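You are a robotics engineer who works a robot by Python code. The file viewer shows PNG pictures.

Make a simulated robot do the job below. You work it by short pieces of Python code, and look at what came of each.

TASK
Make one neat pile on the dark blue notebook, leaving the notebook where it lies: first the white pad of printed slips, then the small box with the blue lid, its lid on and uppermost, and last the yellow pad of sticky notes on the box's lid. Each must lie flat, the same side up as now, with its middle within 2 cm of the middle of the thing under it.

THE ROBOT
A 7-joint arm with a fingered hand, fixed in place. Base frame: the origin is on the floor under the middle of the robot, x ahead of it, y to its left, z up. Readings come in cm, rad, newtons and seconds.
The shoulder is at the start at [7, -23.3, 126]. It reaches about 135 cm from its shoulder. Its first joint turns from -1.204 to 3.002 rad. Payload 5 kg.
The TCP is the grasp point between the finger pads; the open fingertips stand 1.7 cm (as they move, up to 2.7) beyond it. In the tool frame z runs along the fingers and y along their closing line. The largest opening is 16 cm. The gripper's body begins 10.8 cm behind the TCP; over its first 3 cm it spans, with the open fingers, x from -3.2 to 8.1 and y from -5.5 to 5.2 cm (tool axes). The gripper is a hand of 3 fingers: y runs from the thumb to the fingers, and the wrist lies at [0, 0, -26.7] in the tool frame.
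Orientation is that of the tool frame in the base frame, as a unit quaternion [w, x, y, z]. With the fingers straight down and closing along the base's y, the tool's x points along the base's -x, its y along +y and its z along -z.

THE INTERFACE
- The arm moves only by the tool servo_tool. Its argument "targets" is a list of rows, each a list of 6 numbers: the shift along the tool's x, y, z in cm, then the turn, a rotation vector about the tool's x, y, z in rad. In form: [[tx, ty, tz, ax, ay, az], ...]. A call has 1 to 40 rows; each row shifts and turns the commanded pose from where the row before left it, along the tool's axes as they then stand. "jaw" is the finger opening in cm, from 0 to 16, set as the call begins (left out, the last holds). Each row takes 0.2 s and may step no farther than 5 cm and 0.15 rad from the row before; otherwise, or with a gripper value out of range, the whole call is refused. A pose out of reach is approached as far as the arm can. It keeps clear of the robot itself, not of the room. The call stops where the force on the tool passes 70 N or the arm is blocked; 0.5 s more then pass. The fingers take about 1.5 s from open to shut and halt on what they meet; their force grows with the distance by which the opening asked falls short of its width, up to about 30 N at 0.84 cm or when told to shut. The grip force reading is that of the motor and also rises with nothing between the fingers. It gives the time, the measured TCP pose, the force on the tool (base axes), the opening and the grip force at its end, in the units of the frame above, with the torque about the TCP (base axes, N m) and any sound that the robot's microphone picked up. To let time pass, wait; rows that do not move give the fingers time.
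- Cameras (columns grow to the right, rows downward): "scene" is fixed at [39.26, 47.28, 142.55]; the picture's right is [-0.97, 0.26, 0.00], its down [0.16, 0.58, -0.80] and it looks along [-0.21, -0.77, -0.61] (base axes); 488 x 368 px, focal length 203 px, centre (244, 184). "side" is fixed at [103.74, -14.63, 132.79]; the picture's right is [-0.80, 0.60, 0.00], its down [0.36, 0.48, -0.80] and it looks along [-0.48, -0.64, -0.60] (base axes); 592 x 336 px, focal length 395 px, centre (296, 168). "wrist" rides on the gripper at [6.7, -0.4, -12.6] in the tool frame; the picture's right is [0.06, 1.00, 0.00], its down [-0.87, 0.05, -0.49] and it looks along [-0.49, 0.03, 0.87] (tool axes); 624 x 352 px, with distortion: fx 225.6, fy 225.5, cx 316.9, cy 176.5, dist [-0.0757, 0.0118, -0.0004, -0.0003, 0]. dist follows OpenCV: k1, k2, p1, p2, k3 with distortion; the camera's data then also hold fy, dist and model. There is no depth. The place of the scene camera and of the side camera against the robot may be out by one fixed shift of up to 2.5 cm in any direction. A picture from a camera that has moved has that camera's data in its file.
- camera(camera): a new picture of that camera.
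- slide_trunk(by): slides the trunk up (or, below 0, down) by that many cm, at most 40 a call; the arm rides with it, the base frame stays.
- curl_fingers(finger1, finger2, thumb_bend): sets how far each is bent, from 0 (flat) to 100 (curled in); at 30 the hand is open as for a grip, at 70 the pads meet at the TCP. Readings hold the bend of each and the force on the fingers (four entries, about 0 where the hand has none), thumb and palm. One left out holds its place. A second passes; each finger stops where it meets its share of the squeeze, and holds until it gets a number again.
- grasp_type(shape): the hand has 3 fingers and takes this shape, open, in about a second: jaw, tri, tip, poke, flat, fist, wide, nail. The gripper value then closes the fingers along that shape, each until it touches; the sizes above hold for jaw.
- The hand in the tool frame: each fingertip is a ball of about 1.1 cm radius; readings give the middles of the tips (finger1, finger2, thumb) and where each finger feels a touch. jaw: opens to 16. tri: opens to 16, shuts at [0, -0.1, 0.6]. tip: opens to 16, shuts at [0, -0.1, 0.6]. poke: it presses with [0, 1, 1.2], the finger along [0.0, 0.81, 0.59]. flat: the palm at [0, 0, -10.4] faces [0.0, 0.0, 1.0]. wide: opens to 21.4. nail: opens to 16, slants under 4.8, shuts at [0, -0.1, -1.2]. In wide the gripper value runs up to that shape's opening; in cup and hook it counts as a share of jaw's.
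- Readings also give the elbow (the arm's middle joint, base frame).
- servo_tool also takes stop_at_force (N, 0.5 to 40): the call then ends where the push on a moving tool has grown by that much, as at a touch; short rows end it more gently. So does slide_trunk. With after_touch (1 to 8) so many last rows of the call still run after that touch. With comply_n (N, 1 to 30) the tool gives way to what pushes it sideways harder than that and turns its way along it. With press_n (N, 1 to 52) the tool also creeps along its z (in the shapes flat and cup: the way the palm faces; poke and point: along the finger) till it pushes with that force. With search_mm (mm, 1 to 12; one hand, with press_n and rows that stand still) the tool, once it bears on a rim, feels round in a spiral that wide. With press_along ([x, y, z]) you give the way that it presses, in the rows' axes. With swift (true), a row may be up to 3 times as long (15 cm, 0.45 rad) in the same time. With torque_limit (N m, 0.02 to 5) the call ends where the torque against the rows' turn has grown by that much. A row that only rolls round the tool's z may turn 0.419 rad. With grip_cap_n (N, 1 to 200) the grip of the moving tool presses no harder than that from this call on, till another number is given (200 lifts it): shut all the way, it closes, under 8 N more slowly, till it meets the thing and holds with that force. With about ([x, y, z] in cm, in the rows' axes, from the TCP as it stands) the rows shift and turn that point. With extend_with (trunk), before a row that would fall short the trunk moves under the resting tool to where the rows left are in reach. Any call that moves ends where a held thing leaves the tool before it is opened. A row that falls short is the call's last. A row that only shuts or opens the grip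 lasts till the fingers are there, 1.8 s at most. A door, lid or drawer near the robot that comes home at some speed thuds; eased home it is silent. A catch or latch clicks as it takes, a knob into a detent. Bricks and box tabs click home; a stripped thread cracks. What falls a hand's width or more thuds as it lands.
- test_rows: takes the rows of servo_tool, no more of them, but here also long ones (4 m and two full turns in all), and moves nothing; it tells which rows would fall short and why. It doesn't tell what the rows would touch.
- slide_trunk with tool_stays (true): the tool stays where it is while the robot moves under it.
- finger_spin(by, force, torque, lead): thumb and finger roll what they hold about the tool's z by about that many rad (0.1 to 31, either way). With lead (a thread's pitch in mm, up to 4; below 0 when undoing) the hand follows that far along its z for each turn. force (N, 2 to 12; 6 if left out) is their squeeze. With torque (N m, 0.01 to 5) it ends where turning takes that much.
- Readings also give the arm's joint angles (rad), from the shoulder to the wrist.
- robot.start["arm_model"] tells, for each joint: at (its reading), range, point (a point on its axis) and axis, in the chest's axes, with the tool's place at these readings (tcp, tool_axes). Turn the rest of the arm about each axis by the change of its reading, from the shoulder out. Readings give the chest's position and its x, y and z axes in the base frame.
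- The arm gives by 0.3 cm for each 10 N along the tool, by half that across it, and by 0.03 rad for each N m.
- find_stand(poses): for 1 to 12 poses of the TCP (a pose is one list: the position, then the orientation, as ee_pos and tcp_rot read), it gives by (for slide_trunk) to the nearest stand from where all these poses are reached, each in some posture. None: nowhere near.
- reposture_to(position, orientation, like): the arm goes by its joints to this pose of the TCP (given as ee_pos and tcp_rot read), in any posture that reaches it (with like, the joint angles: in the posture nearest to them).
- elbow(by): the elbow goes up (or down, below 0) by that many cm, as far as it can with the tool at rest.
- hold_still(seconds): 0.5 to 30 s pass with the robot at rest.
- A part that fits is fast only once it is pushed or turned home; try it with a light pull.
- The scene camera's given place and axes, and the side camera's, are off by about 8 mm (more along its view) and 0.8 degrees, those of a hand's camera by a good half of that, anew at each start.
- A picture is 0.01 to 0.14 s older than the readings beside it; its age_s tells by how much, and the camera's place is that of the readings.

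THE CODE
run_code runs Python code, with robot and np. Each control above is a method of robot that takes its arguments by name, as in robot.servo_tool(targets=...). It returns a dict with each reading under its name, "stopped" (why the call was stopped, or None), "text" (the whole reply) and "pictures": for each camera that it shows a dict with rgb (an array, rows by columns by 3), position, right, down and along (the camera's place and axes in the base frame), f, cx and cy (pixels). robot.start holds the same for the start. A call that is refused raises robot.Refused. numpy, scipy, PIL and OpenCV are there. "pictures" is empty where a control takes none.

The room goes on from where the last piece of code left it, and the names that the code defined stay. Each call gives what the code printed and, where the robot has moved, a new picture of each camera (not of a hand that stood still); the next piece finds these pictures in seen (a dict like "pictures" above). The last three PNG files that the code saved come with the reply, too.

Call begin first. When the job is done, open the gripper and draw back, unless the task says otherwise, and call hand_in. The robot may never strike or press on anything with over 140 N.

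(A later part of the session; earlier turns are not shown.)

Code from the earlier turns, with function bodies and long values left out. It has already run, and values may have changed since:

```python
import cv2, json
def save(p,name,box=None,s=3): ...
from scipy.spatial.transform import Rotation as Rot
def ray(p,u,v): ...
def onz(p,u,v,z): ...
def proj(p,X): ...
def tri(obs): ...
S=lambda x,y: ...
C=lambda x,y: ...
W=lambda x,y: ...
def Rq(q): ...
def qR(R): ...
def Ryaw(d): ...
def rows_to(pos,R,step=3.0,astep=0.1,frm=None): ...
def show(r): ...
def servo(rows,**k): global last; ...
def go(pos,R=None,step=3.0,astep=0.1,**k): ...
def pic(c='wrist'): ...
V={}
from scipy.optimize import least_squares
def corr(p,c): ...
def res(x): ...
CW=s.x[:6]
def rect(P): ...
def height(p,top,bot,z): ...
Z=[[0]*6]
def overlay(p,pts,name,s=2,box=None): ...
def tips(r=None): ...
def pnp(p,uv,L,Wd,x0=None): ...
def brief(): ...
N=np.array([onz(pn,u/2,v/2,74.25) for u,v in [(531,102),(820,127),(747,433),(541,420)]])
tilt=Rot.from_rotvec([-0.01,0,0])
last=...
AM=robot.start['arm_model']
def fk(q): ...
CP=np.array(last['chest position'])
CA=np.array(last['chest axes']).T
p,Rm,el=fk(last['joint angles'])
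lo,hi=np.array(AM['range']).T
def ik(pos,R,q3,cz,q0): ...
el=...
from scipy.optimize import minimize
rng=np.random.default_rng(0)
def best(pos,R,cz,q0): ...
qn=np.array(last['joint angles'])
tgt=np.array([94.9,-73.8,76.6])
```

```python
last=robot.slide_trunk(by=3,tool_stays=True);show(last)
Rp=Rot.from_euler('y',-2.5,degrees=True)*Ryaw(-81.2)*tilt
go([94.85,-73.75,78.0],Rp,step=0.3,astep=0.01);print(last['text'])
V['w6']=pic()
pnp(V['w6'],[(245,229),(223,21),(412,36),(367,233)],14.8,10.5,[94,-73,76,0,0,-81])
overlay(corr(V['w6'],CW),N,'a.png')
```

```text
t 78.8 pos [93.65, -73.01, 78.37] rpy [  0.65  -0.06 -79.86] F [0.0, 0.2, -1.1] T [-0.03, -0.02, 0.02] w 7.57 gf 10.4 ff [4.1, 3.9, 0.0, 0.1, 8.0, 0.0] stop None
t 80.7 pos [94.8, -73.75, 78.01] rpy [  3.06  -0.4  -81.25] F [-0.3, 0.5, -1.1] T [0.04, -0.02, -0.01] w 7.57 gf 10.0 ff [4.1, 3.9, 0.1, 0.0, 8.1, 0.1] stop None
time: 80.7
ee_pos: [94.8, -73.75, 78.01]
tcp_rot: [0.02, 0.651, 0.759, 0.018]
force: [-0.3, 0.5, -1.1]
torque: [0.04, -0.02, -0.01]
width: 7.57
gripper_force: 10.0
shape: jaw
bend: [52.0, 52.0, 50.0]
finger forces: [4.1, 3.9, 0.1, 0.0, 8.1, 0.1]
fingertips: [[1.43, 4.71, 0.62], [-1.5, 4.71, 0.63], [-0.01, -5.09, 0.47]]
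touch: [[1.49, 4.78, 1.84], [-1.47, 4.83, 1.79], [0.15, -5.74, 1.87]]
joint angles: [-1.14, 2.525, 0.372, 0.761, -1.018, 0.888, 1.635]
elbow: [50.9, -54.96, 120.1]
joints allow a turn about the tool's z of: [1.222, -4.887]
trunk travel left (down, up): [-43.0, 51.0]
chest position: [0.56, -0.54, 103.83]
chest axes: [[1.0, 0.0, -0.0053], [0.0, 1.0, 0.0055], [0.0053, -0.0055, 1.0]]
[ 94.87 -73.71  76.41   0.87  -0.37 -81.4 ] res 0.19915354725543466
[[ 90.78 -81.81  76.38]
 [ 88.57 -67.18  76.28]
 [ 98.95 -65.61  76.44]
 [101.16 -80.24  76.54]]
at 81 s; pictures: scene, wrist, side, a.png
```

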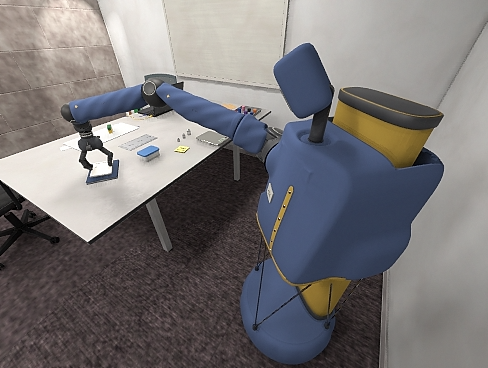

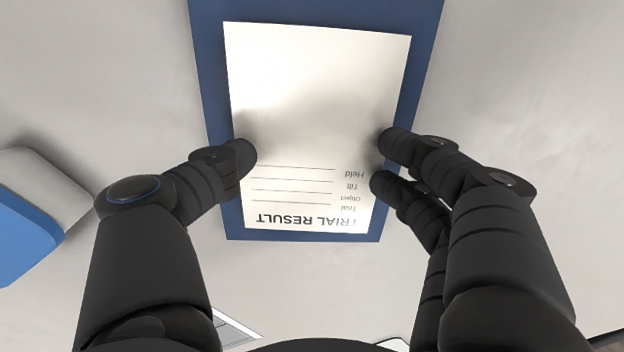

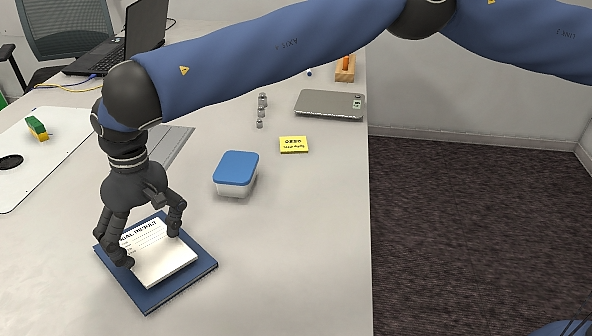

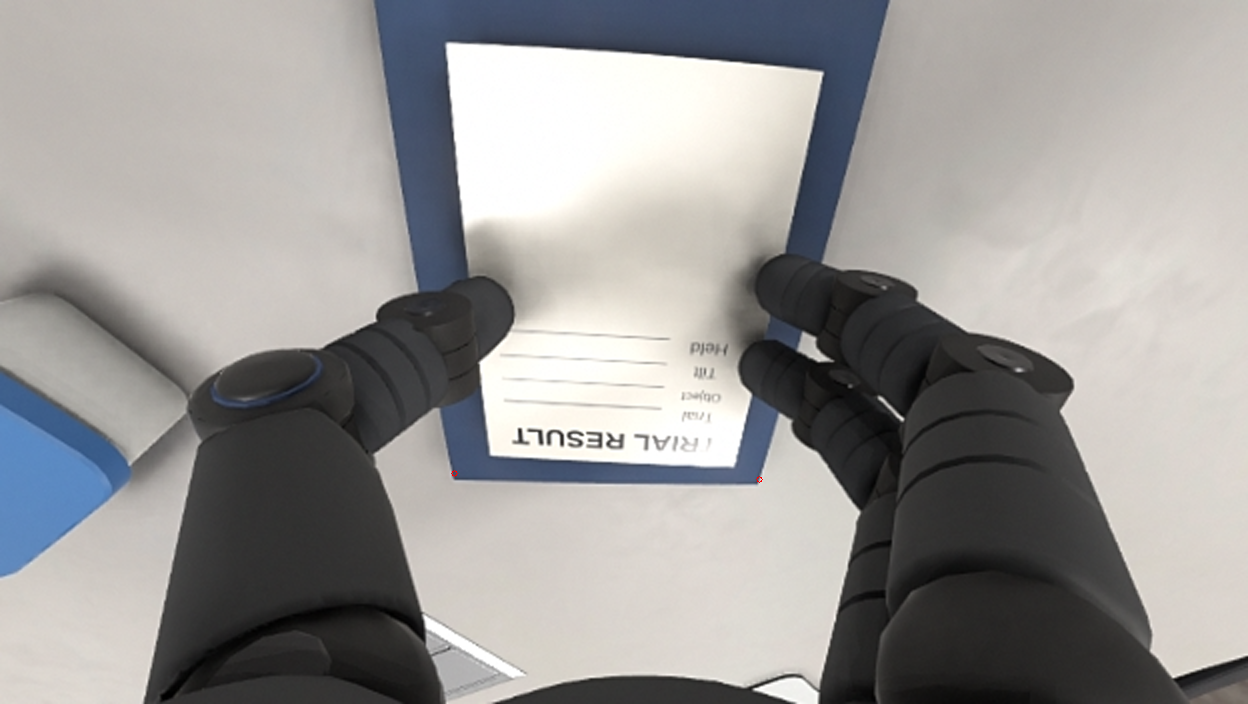

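```python
go([94.8,-73.8,75.9],Rp,step=0.1,stop_at_force=3);print(last['text'])
V['w7']=pic();save(V['w7'],'a.png',(160,0,480,260),4)
```

```text
t 83.3 pos [94.75, -73.7, 77.25] rpy [  3.06  -0.4  -81.25] F [-1.0, -0.3, 0.0] T [-0.02, -0.01, 0.0] w 4.46 gf 0.1 ff [0.0, 0.0, 0.0, 0.1, 0.0, 0.1] stop stopped in row 11: the held thing left the tool; the commanded pose is now the measured one
time: 83.3
ee_pos: [94.75, -73.7, 77.25]
tcp_rot: [0.02, 0.651, 0.759, 0.018]
force: [-1.0, -0.3, 0.0]
torque: [-0.02, -0.01, 0.0]
width: 4.46
gripper_force: 0.1
shape: jaw
bend: [59.0, 59.0, 58.0]
finger forces: [0.0, 0.0, 0.0, 0.1, 0.0, 0.1]
fingertips: [[1.44, 3.12, 0.67], [-1.45, 3.16, 0.58], [-0.01, -3.46, 0.48]]
joint angles: [-1.14, 2.52, 0.368, 0.778, -0.997, 0.878, 1.656]
elbow: [50.69, -54.82, 120.22]
joints allow a turn about the tool's z of: [1.222, -4.887]
trunk travel left (down, up): [-42.9, 51.1]
chest position: [0.54, -0.52, 103.83]
chest axes: [[1.0, 0.0, -0.0051], [0.0, 1.0, 0.0053], [0.0051, -0.0053, 1.0]]
stopped in row 11: the held thing left the tool; the commanded pose is now the measured one
at 83 s; pictures: scene, wrist, side, a.png
```

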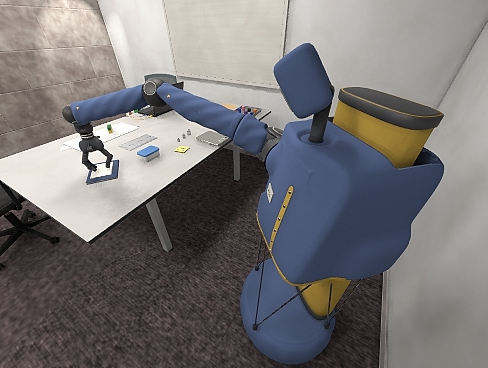

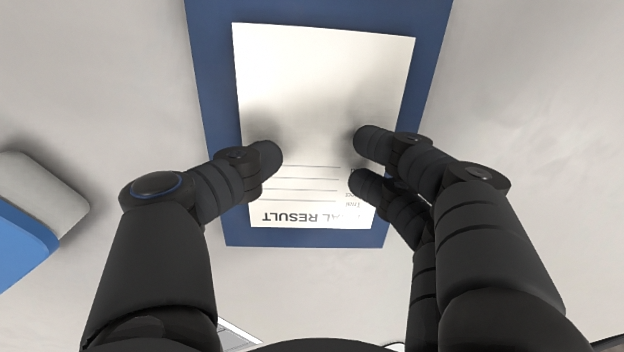

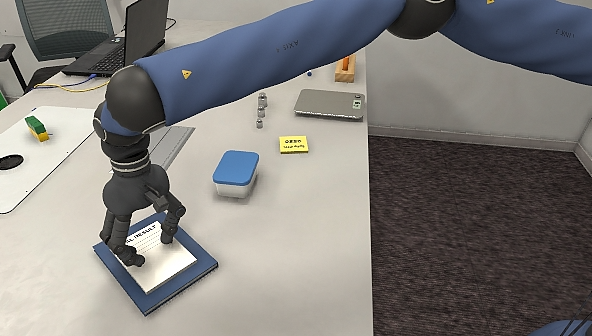

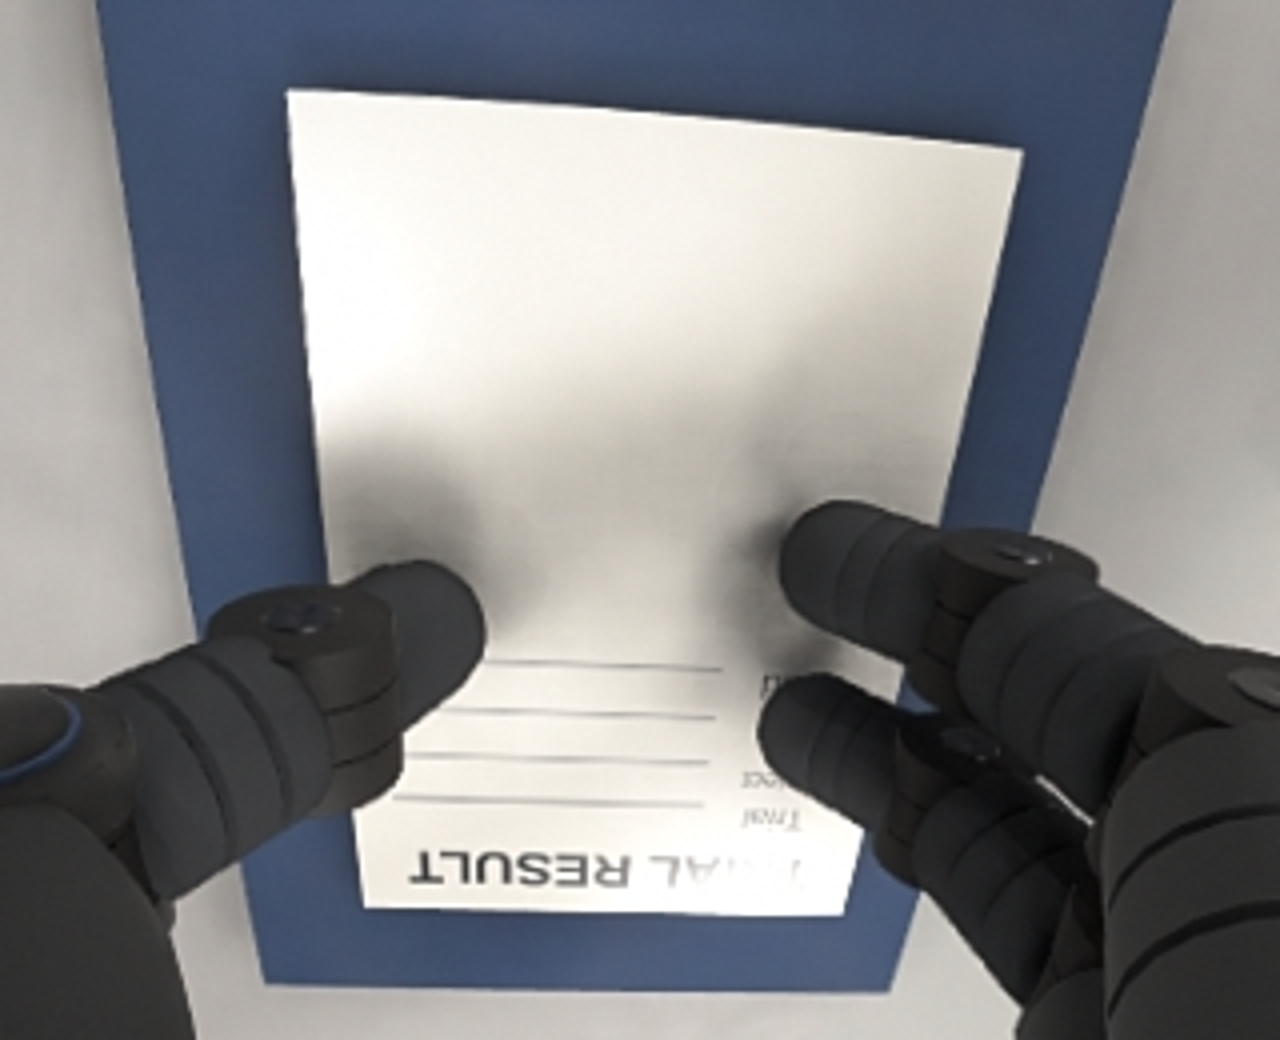

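```python
go([93.5,-73.2,81],Rp,step=1)
go([91,-70.5,88],Ryaw(-81.2),step=2,jaw=16)
V['n2']=pic();overlay(corr(V['n2'],CW),N,'a.png')
save(V['n2'],'b.png',(230,20,450,240),5)
```

```text
t 86.1 pos [93.5, -73.21, 80.88] rpy [  3.06  -0.4  -81.16] F [-0.6, -0.8, -1.3] T [0.02, 0.01, -0.02] w 0.0 gf 9.7 ff [0.0, 0.1, 0.0, 0.1, 0.1, 0.0] stop None
t 87.5 pos [90.96, -70.59, 88.06] rpy [ -0.01  -0.16 -81.24] F [-0.8, 0.0, 0.0] T [0.04, 0.0, 0.01] w 15.97 gf 0.0 ff [0.0, 0.1, 0.1, 0.0, 0.0, 0.0] stop None
at 87 s; pictures: scene, wrist, side, a.png, b.png
```

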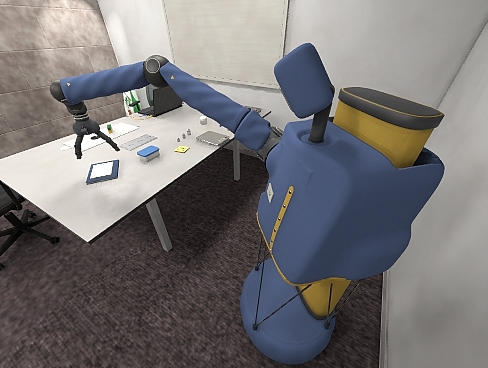

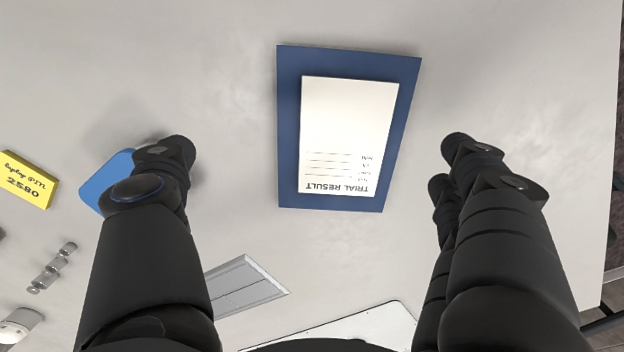

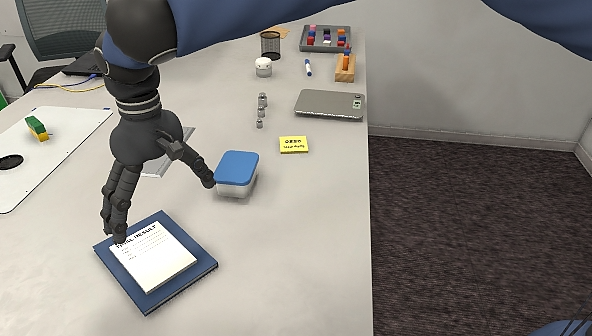

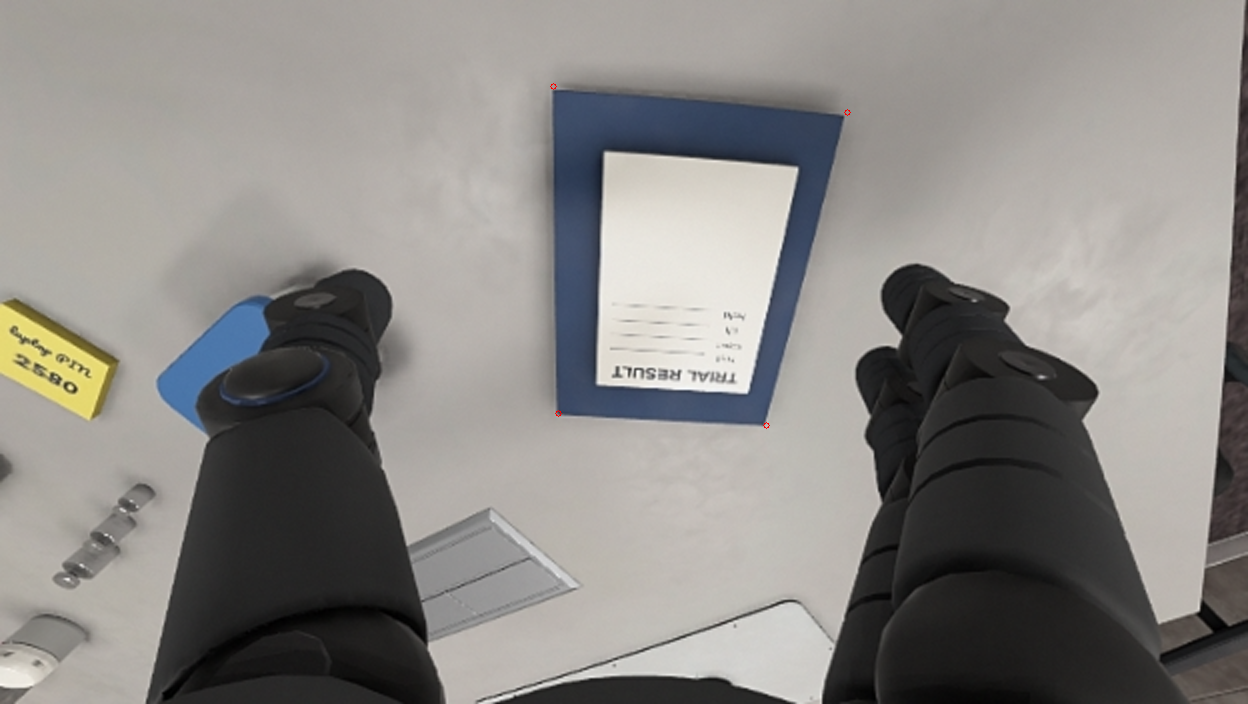

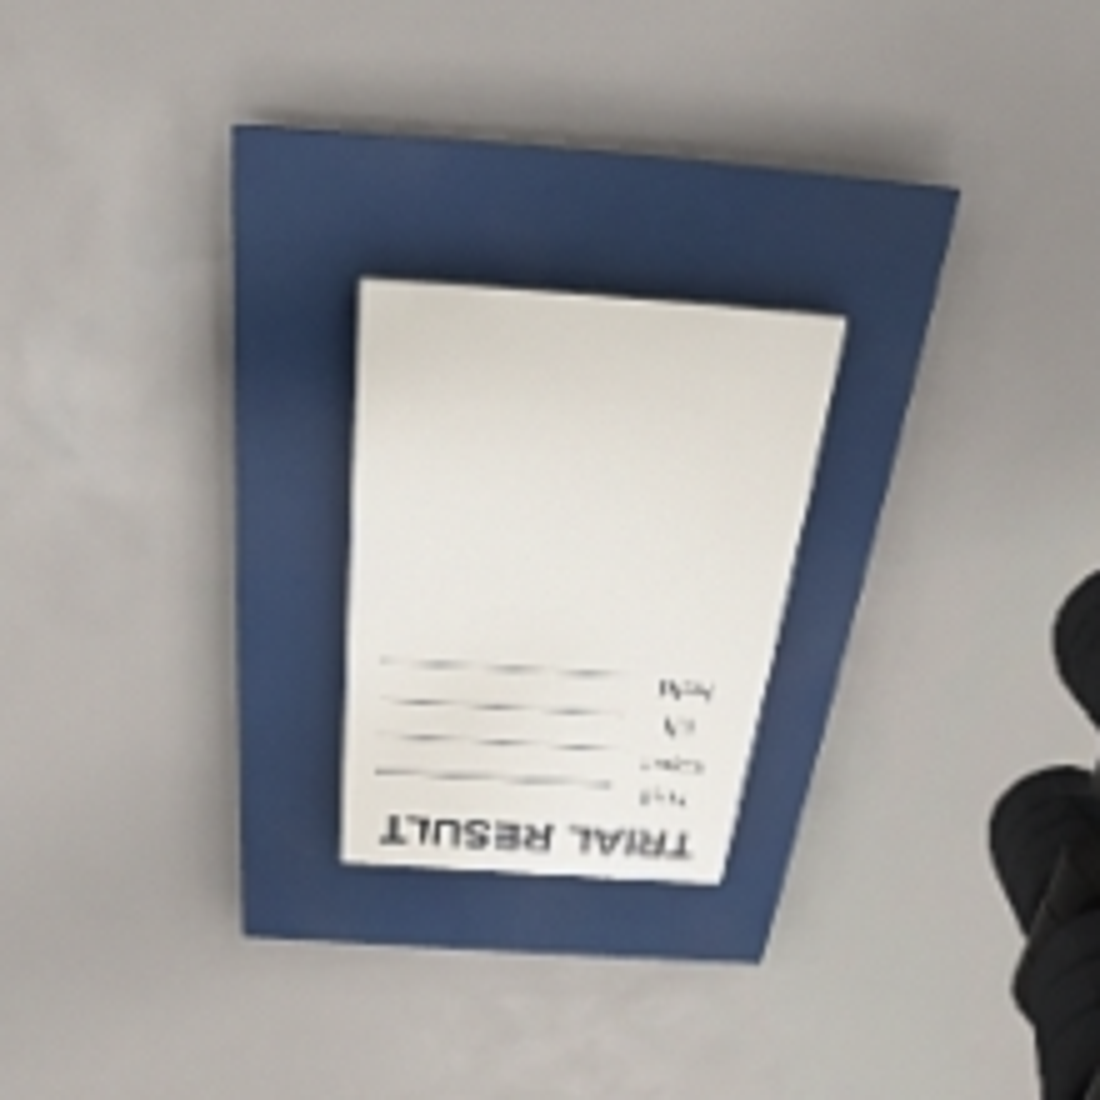

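```python
pn=corr(V['n2'],CW)
f5=lambda x,y:(230+x/5,20+y/5)
N2=np.array([onz(pn,*f5(*uv),74.2) for uv in [(232,125),(961,189),(761,964),(244,935)]]);rect(N2)
W2=np.array([onz(pn,*f5(*uv),74.95) for uv in [(360,278),(847,318),(720,885),(340,862)]]);rect(W2)
go([82,-71,88],Ryaw(-135),step=2)
V['b2']=pic();save(V['b2'],'a.png',None,2);print(last['joint angles'])
go([71,-81,88],Ryaw(-135),step=2)
V['b3']=pic();save(V['b3'],'b.png',None,2);print(last['joint angles'])
```

```text
centre [ 94.76 -73.92  74.2 ] sides [15.5  20.89 15.43 20.94] ang [   8.69  -81.43 -171.1    98.76]
 centre [ 95.08 -73.61  74.95] sides [10.54 14.88 10.56 14.87] ang [   8.78  -81.22 -171.25   98.71]
t 90.1 pos [81.82, -71.07, 87.93] rpy [   0.09    0.21 -134.82] F [0.2, -0.1, 0.6] T [-0.02, -0.06, 0.0] w 15.97 gf 0.0 ff [0.0, 0.0, 0.0, 0.0, 0.0, 0.0] stop None
[-0.794, 2.347, 0.438, 1.19, -1.278, 0.66, 2.55]
t 92.2 pos [71.2, -80.88, 87.9] rpy [  -0.42    0.17 -135.23] F [1.1, 0.7, 0.3] T [-0.01, 0.02, -0.03] w 15.97 gf 0.0 ff [0.0, 0.1, 0.0, 0.1, 0.1, 0.0] stop None
[-0.571, 2.244, 0.166, 1.297, -1.222, 0.668, 2.464]
at 92 s; pictures: scene, wrist, side, a.png, b.png
```

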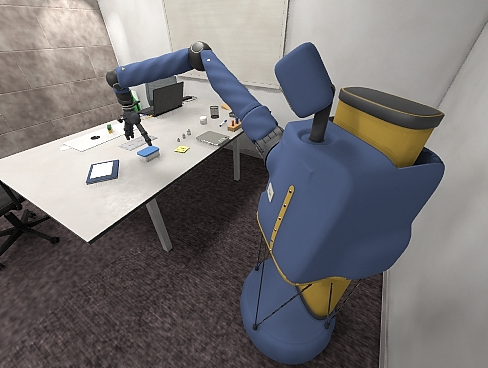

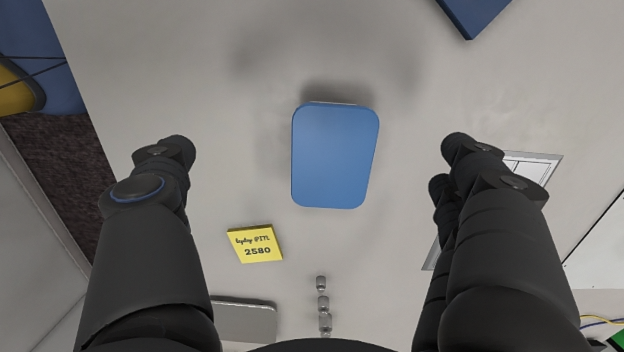

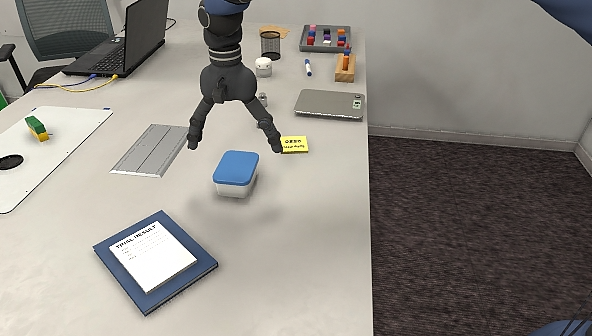

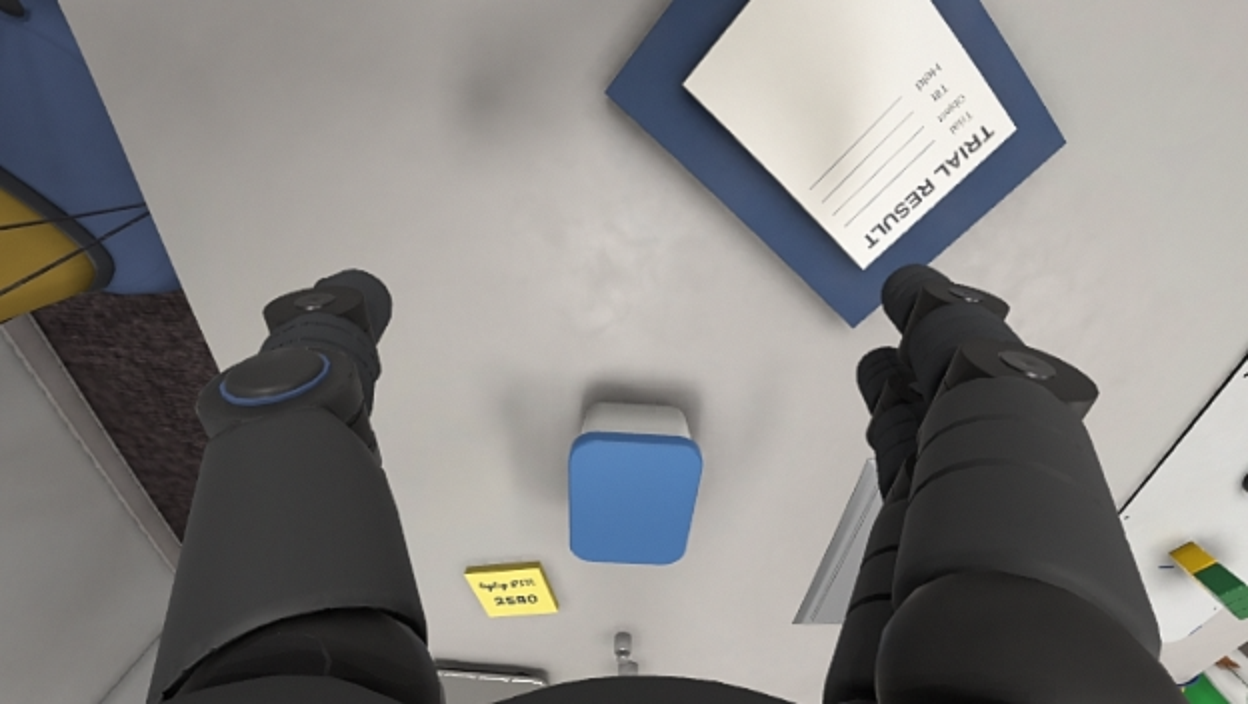

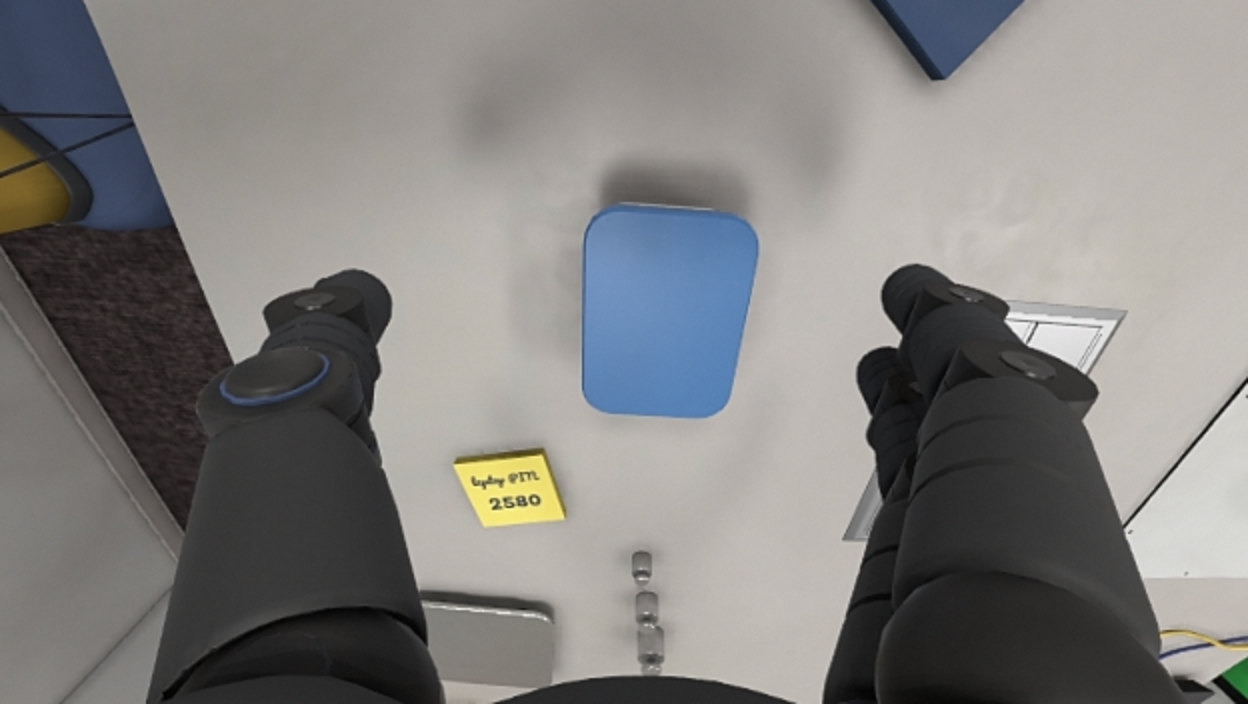

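```python
def lidcont(p,seed):
    im=cv2.resize(np.asarray(p['rgb']).astype(np.uint8),None,fx=4,fy=4,interpolation=cv2.INTER_CUBIC).astype(int)
    m=((im[...,2]-im[...,0])>42).astype(np.uint8)
    n,lab=cv2.connectedComponents(m);m=(lab==lab[int(seed[1]*4),int(seed[0]*4)]).astype(np.uint8)
    c=max(cv2.findContours(m,cv2.RETR_EXTERNAL,cv2.CHAIN_APPROX_NONE)[0],key=len)[:,0]
    return (c+0.5)/4
def rr(L,Wd,r):
    P=[]
    for sx,sy,a0 in((1,1,0),(-1,1,90),(-1,-1,180),(1,-1,270)):
        for a in np.radians(np.linspace(a0,a0+90,10)):P.append([sx*(L/2-r)+r*np.cos(a),sy*(Wd/2-r)+r*np.sin(a),0])
    return np.array(P)
def lidpts(x):
    P=Rot.from_euler('z',x[3],degrees=True).apply(rr(*x[4:7]))+x[:3]
    return np.r_[P,P-[0,0,x[7]]]
A=np.radians(np.arange(0,360,6));D=np.c_[np.cos(A),np.sin(A)]
def fitlid(views,x0,free):
    cs=[(corr(p,CW),(lidcont(p,s)@D.T).max(0)) for p,s in views]
    def f(y):
        x=np.array(x0,float);x[free]=y
        return np.concatenate([(proj(p,lidpts(x))@D.T).max(0)-h for p,h in cs])
    s=least_squares(f,np.array(x0,float)[free]);x=np.array(x0,float);x[free]=s.x
    print(x,'rms',s.fun.std());return x
BX=fitlid([(V['b'],(300,120)),(V['b2'],(318,250)),(V['b3'],(333,155))],[70,-83,78,45,12,8,1.5,0.8],list(range(8)))
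overlay(corr(V['w5'],CW),lidpts(BX),'a.png',5,(0,120,140,290))
save(V['b2'],'b.png',(270,180,370,290),9)
pb=corr(V['b2'],CW)
for uv in [(597,403),(678,407),(584,420),(688,425)]:
    Q=onz(pb,uv[0]/2,uv[1]/2,73.0);print(Rot.from_euler('z',-BX[3],degrees=True).apply(Q-BX[:3]))
```

```text
[ 69.44 -85.32  78.47  44.97  12.18   8.78   1.72   0.9 ] rms 0.9884261515695129
[ 5.27  3.08 -5.47]
[ 5.37 -3.03 -5.47]
[ 3.59  4.03 -5.47]
[ 3.72 -4.01 -5.47]
at 92 s; pictures: a.png, b.png
```

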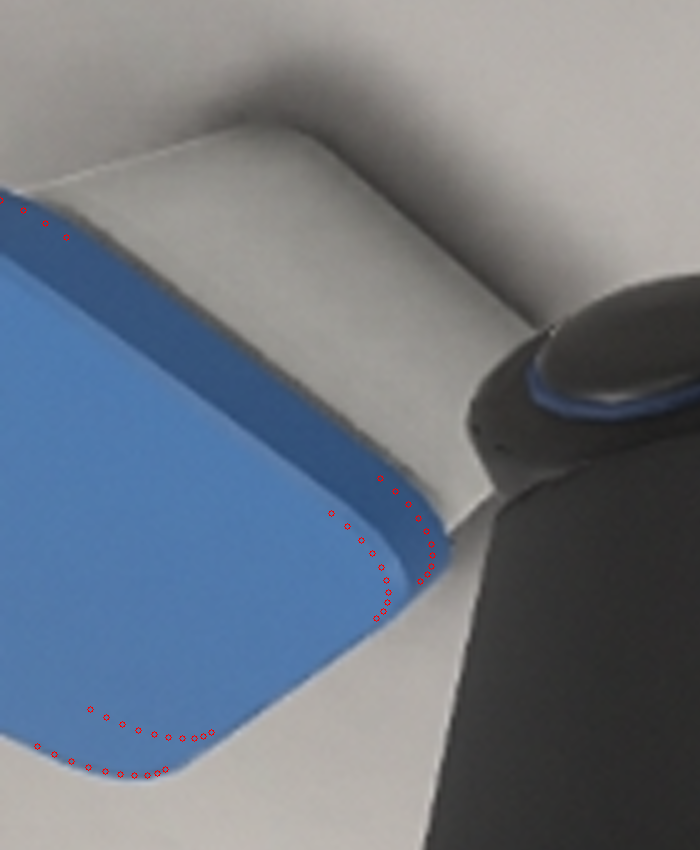

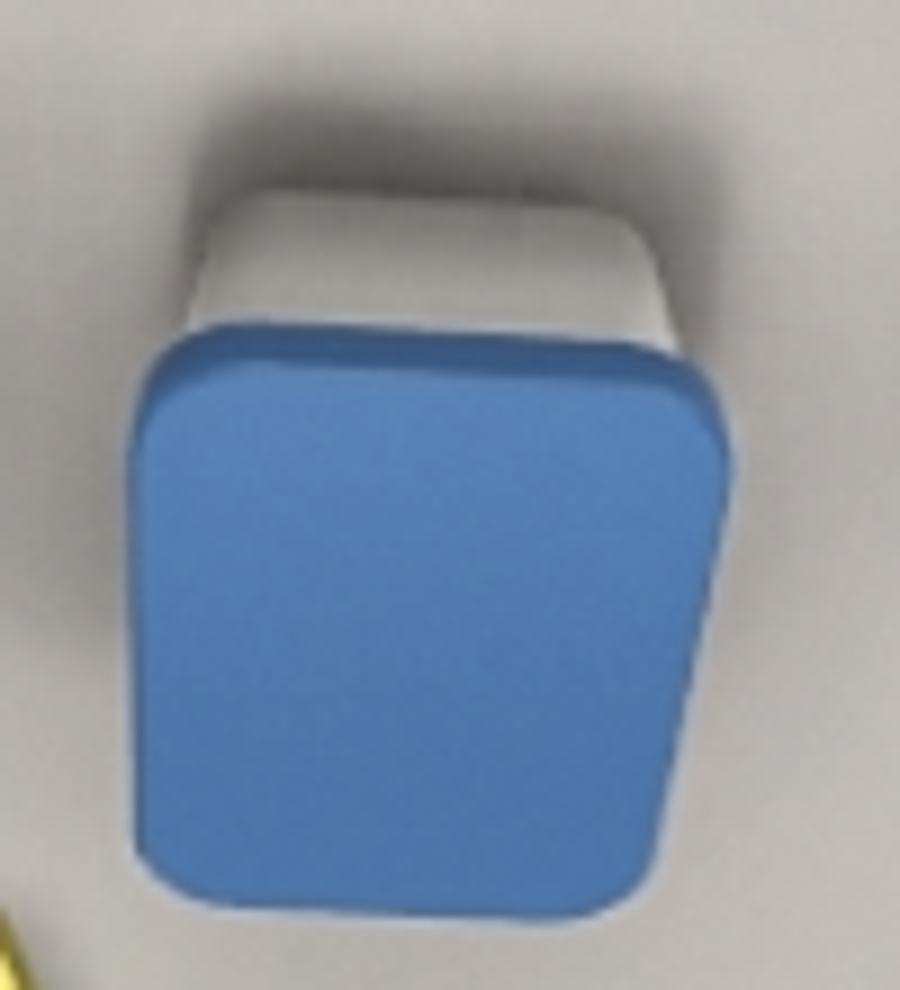

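```python
lean=Rot.from_rotvec([-np.radians(4),0,0])
Rb=Ryaw(-135)*lean
go([69.4,-85.3,83],Rb,step=1.5,jaw=13)
go([69.4,-85.3,80.5],Rb,step=1)
V['b4']=pic()
x=fitlid([(V['b4'],(316,150))],BX,[0,1,2,3])
overlay(corr(V['b4'],CW),list(lidpts(BX))+list(tips()),'a.png')
```

```text
t 93.6 pos [69.38, -85.3, 83.1] rpy [   4.17   -0.13 -134.68] F [1.0, -0.4, 0.2] T [0.02, -0.02, -0.03] w 13.14 gf 0.3 ff [0.1, 0.1, 0.0, 0.1, 0.1, 0.1] stop None
t 94.7 pos [69.45, -85.29, 80.58] rpy [   4.08   -0.32 -135.3 ] F [0.2, 0.0, -0.9] T [-0.04, 0.01, -0.02] w 12.87 gf 0.1 ff [0.1, 0.0, 0.0, 0.1, 0.0, 0.1] stop None
[ 69.41 -85.43  78.49  44.87  12.18   8.78   1.72   0.9 ] rms 0.21600461527179404
at 95 s; pictures: scene, wrist, side, a.png
```

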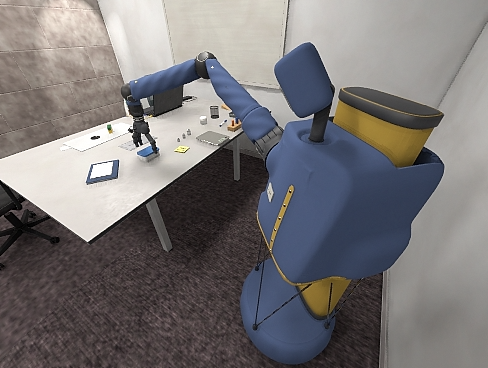

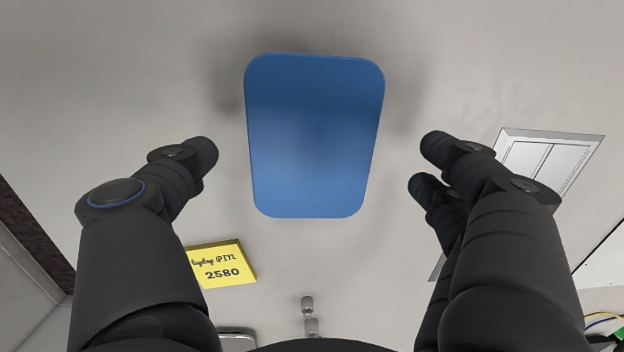

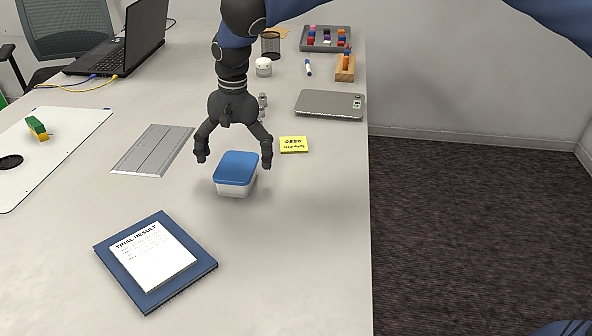

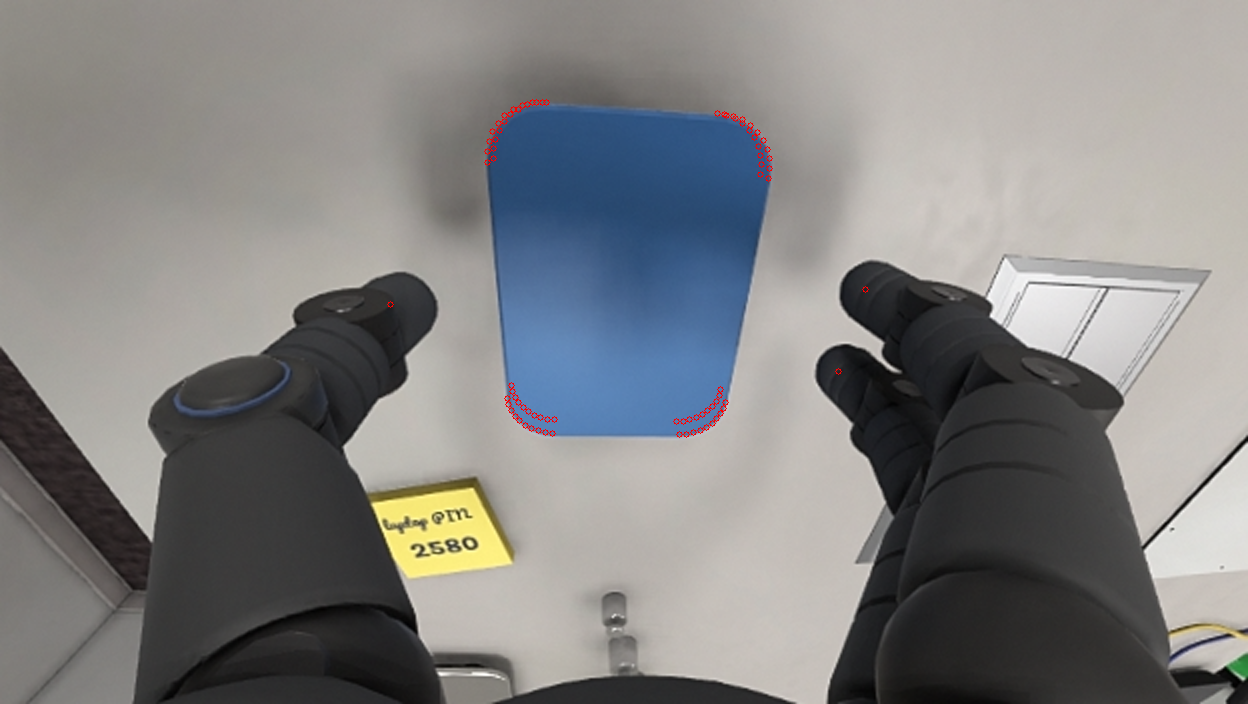

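```python
go([69.42,-85.38,76.2],Rb,step=0.5,stop_at_force=5)
if not last['stopped']:
    servo(Z*12,jaw=0,grip_cap_n=7);brief()
    print(tips())
save(pic('side'),'a.png',(180,110,300,215),9)
```

```text
t 96.9 pos [69.49, -85.41, 76.14] rpy [   3.68    0.2  -134.82] F [0.2, -0.9, -0.9] T [-0.02, -0.03, -0.01] w 12.87 gf 0.1 ff [0.0, 0.0, 0.0, 0.1, 0.0, 0.1] stop None
t 101.3 pos [69.49, -85.4, 76.16] rpy [   3.68    0.2  -134.82] F [-0.2, 1.1, 0.0] T [-0.03, -0.01, -0.01] w 7.56 gf 7.6 ff [3.9, 3.3, 0.0, 0.0, 7.1, 0.0] stop None
   tips [[1.49, 4.54, 0.58], [-1.49, 4.66, 0.59], [0.01, -5.28, 0.53]] touch [[1.53, 3.78, 0.51], [-1.55, 3.66, 0.45], [-0.05, -4.3, 0.19]] meanF [-0.04, -0.06, 0.14]
[[ 73.78 -87.56  75.88]
 [ 71.77 -89.76  75.87]
 [ 65.79 -81.7   75.29]]
at 101 s; pictures: scene, wrist, side, a.png
```

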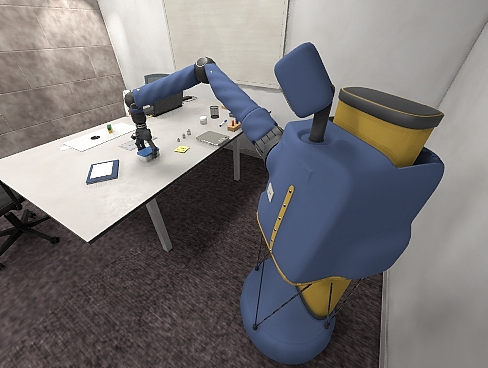

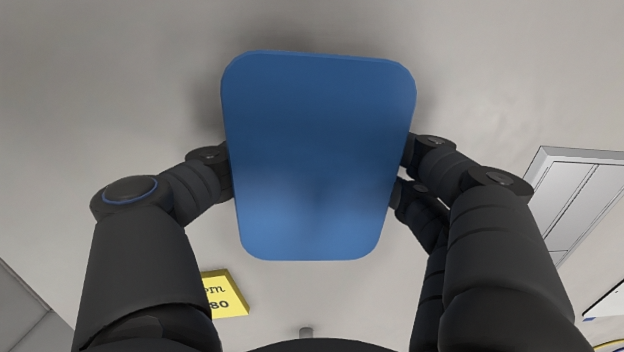

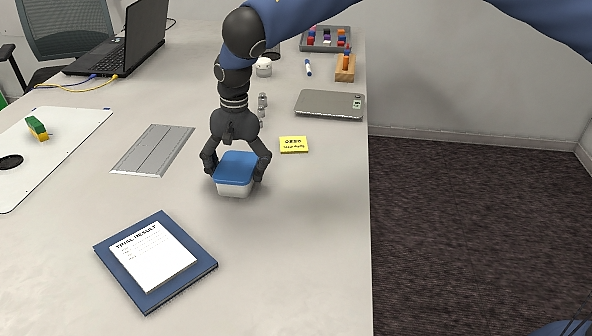

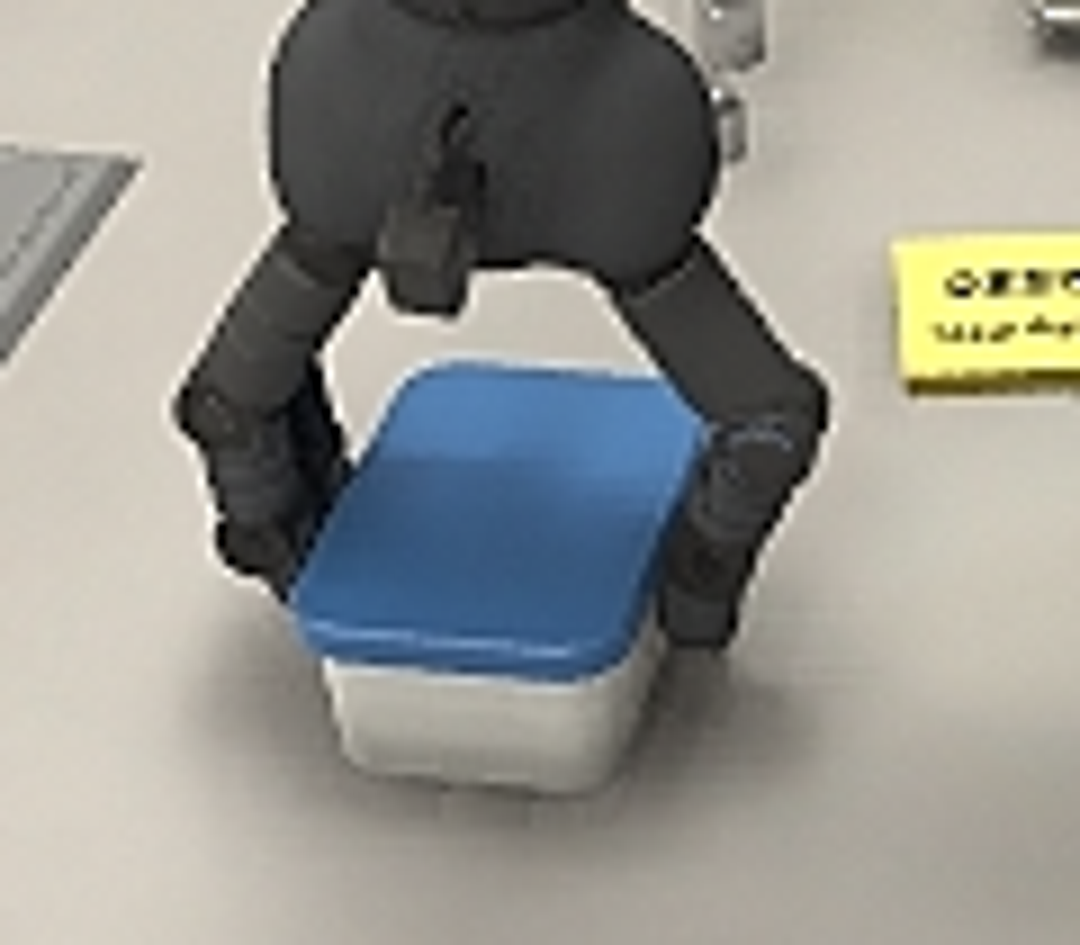

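```python
V['b5']=pic();xb0=fitlid([(V['b5'],(316,150))],BX,[0,1,2,3]);pose_b0=(np.array(last['ee_pos']),Rq(last['tcp_rot']))
servo(Z*4,jaw=0,grip_cap_n=11);brief()
go(np.array(last['ee_pos'])+[0,0,1.2],Rb,step=0.15)
last=robot.hold_still(seconds=2);show(last);brief()
V['b6']=pic();xb1=fitlid([(V['b6'],(316,150))],BX,[0,1,2,3])
save(pic('side'),'a.png',(180,110,300,215),9)
```

```text
[ 69.42 -85.38  78.59  45.01  12.18   8.78   1.72   0.9 ] rms 0.4556237331270983
t 102.2 pos [69.49, -85.4, 76.17] rpy [   3.68    0.2  -134.82] F [-1.5, 0.6, 0.3] T [-0.03, 0.02, 0.03] w 7.48 gf 11.2 ff [5.4, 5.5, 0.0, 0.1, 11.0, 0.0] stop None
   tips [[1.5, 4.5, 0.59], [-1.44, 4.51, 0.63], [0.01, -5.28, 0.53]] touch [[1.44, 3.73, 0.49], [-1.51, 3.72, 0.45], [0.05, -4.4, 0.22]] meanF [-0.03, 0.03, 0.25]
t 104.3 pos [69.39, -85.35, 77.34] rpy [   4.26    0.08 -134.67] F [0.6, 0.4, 0.1] T [0.0, 0.05, 0.01] w 7.48 gf 10.7 ff [5.5, 5.5, 0.1, 0.0, 11.0, 0.0] stop None
t 106.3 pos [69.39, -85.35, 77.32] rpy [   4.26    0.08 -134.67] F [-0.7, 0.4, -0.2] T [-0.03, 0.0, 0.0] w 7.48 gf 10.9 ff [5.5, 5.4, 0.0, 0.0, 11.1, 0.0] stop None
   tips [[1.5, 4.5, 0.59], [-1.44, 4.51, 0.63], [0.01, -5.28, 0.53]] touch [[1.51, 3.76, 0.57], [-1.52, 3.68, 0.53], [0.07, -4.33, 0.34]] meanF [0.18, 0.02, -0.31]
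[ 69.3  -85.52  79.81  44.99  12.18   8.78   1.72   0.9 ] rms 0.4063297791570135
at 106 s; pictures: scene, wrist, side, a.png
```

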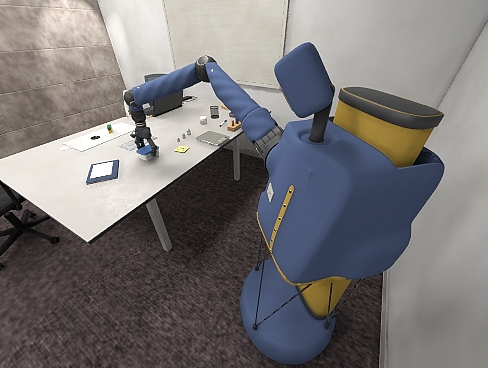

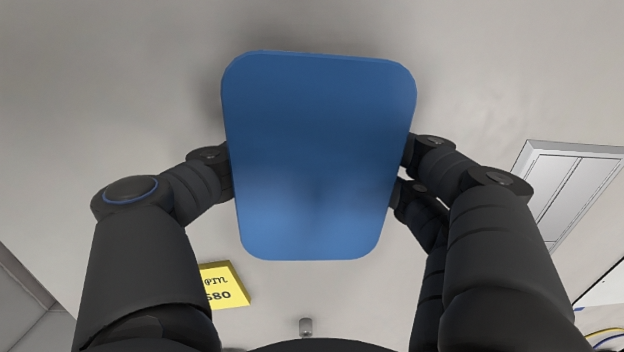

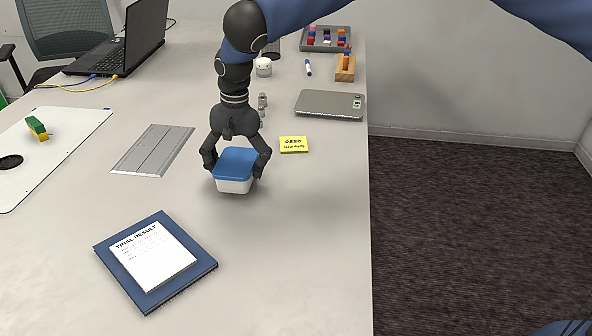

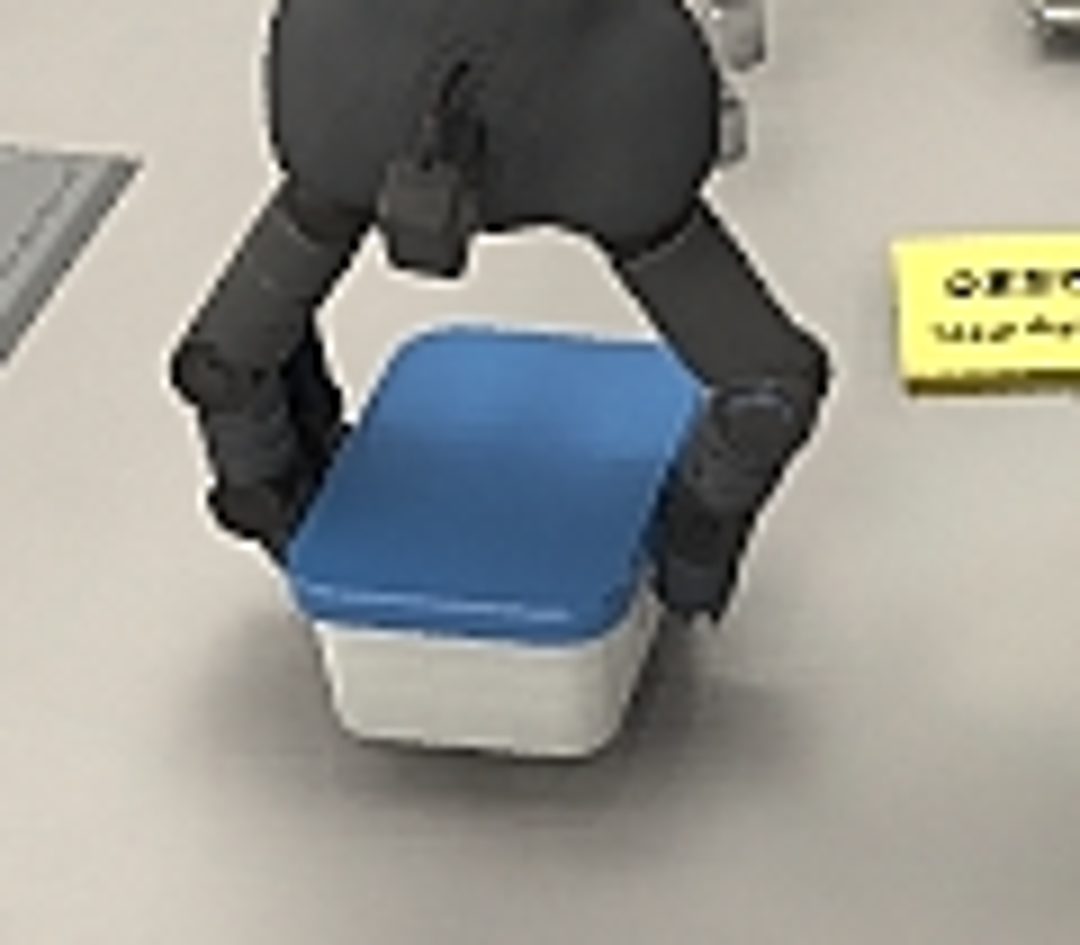

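```python
Rb2=Ryaw(-81.2)*lean
go([69.4,-85.35,81.5],Rb,step=0.7)
go([95.1,-73.55,81.0],Rb2,step=1.0,astep=0.04);print(last['text'])
V['b7']=pic();xb=fitlid([(V['b7'],(316,150))],[95,-73.5,83,99]+list(BX[4:]),[0,1,2,3])
overlay(corr(V['b7'],CW),list(W2)+list(N2),'a.png')
```

```text
t 108.0 pos [69.44, -85.47, 81.39] rpy [   4.26    0.1  -135.18] F [0.2, 1.0, -0.1] T [0.03, 0.01, 0.02] w 7.48 gf 11.2 ff [5.5, 5.5, 0.0, 0.0, 11.0, 0.0] stop None
t 114.1 pos [95.13, -73.57, 80.9] rpy [  3.99   0.11 -81.56] F [-0.1, 0.2, -0.2] T [-0.02, 0.0, 0.03] w 7.48 gf 10.9 ff [5.4, 5.5, 0.0, 0.0, 11.0, 0.0] stop None
time: 114.1
ee_pos: [95.13, -73.57, 80.9]
tcp_rot: [0.022, 0.653, 0.757, 0.027]
force: [-0.1, 0.2, -0.2]
torque: [-0.02, 0.0, 0.03]
width: 7.48
gripper_force: 10.9
shape: jaw
bend: [53.0, 53.0, 50.0]
finger forces: [5.4, 5.5, 0.0, 0.0, 11.0, 0.0]
fingertips: [[1.5, 4.5, 0.59], [-1.44, 4.51, 0.63], [0.02, -5.17, 0.5]]
touch: [[1.51, 3.77, 0.51], [-1.49, 3.69, 0.55], [0.0, -4.35, 0.3]]
joint angles: [-1.061, 2.552, 0.22, 0.829, -0.843, 0.97, 1.791]
elbow: [49.75, -53.66, 123.87]
joints allow a turn about the tool's z of: [1.396, -4.712]
trunk travel left (down, up): [-42.9, 51.1]
chest position: [0.58, -0.7, 103.84]
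chest axes: [[1.0, -0.0002, -0.0055], [0.0002, 1.0, 0.0055], [0.0055, -0.0055, 1.0]]
[ 95.07 -73.55  83.33  98.83  12.18   8.78   1.72   0.9 ] rms 0.6066314865215342
at 114 s; pictures: scene, wrist, side, a.png
```

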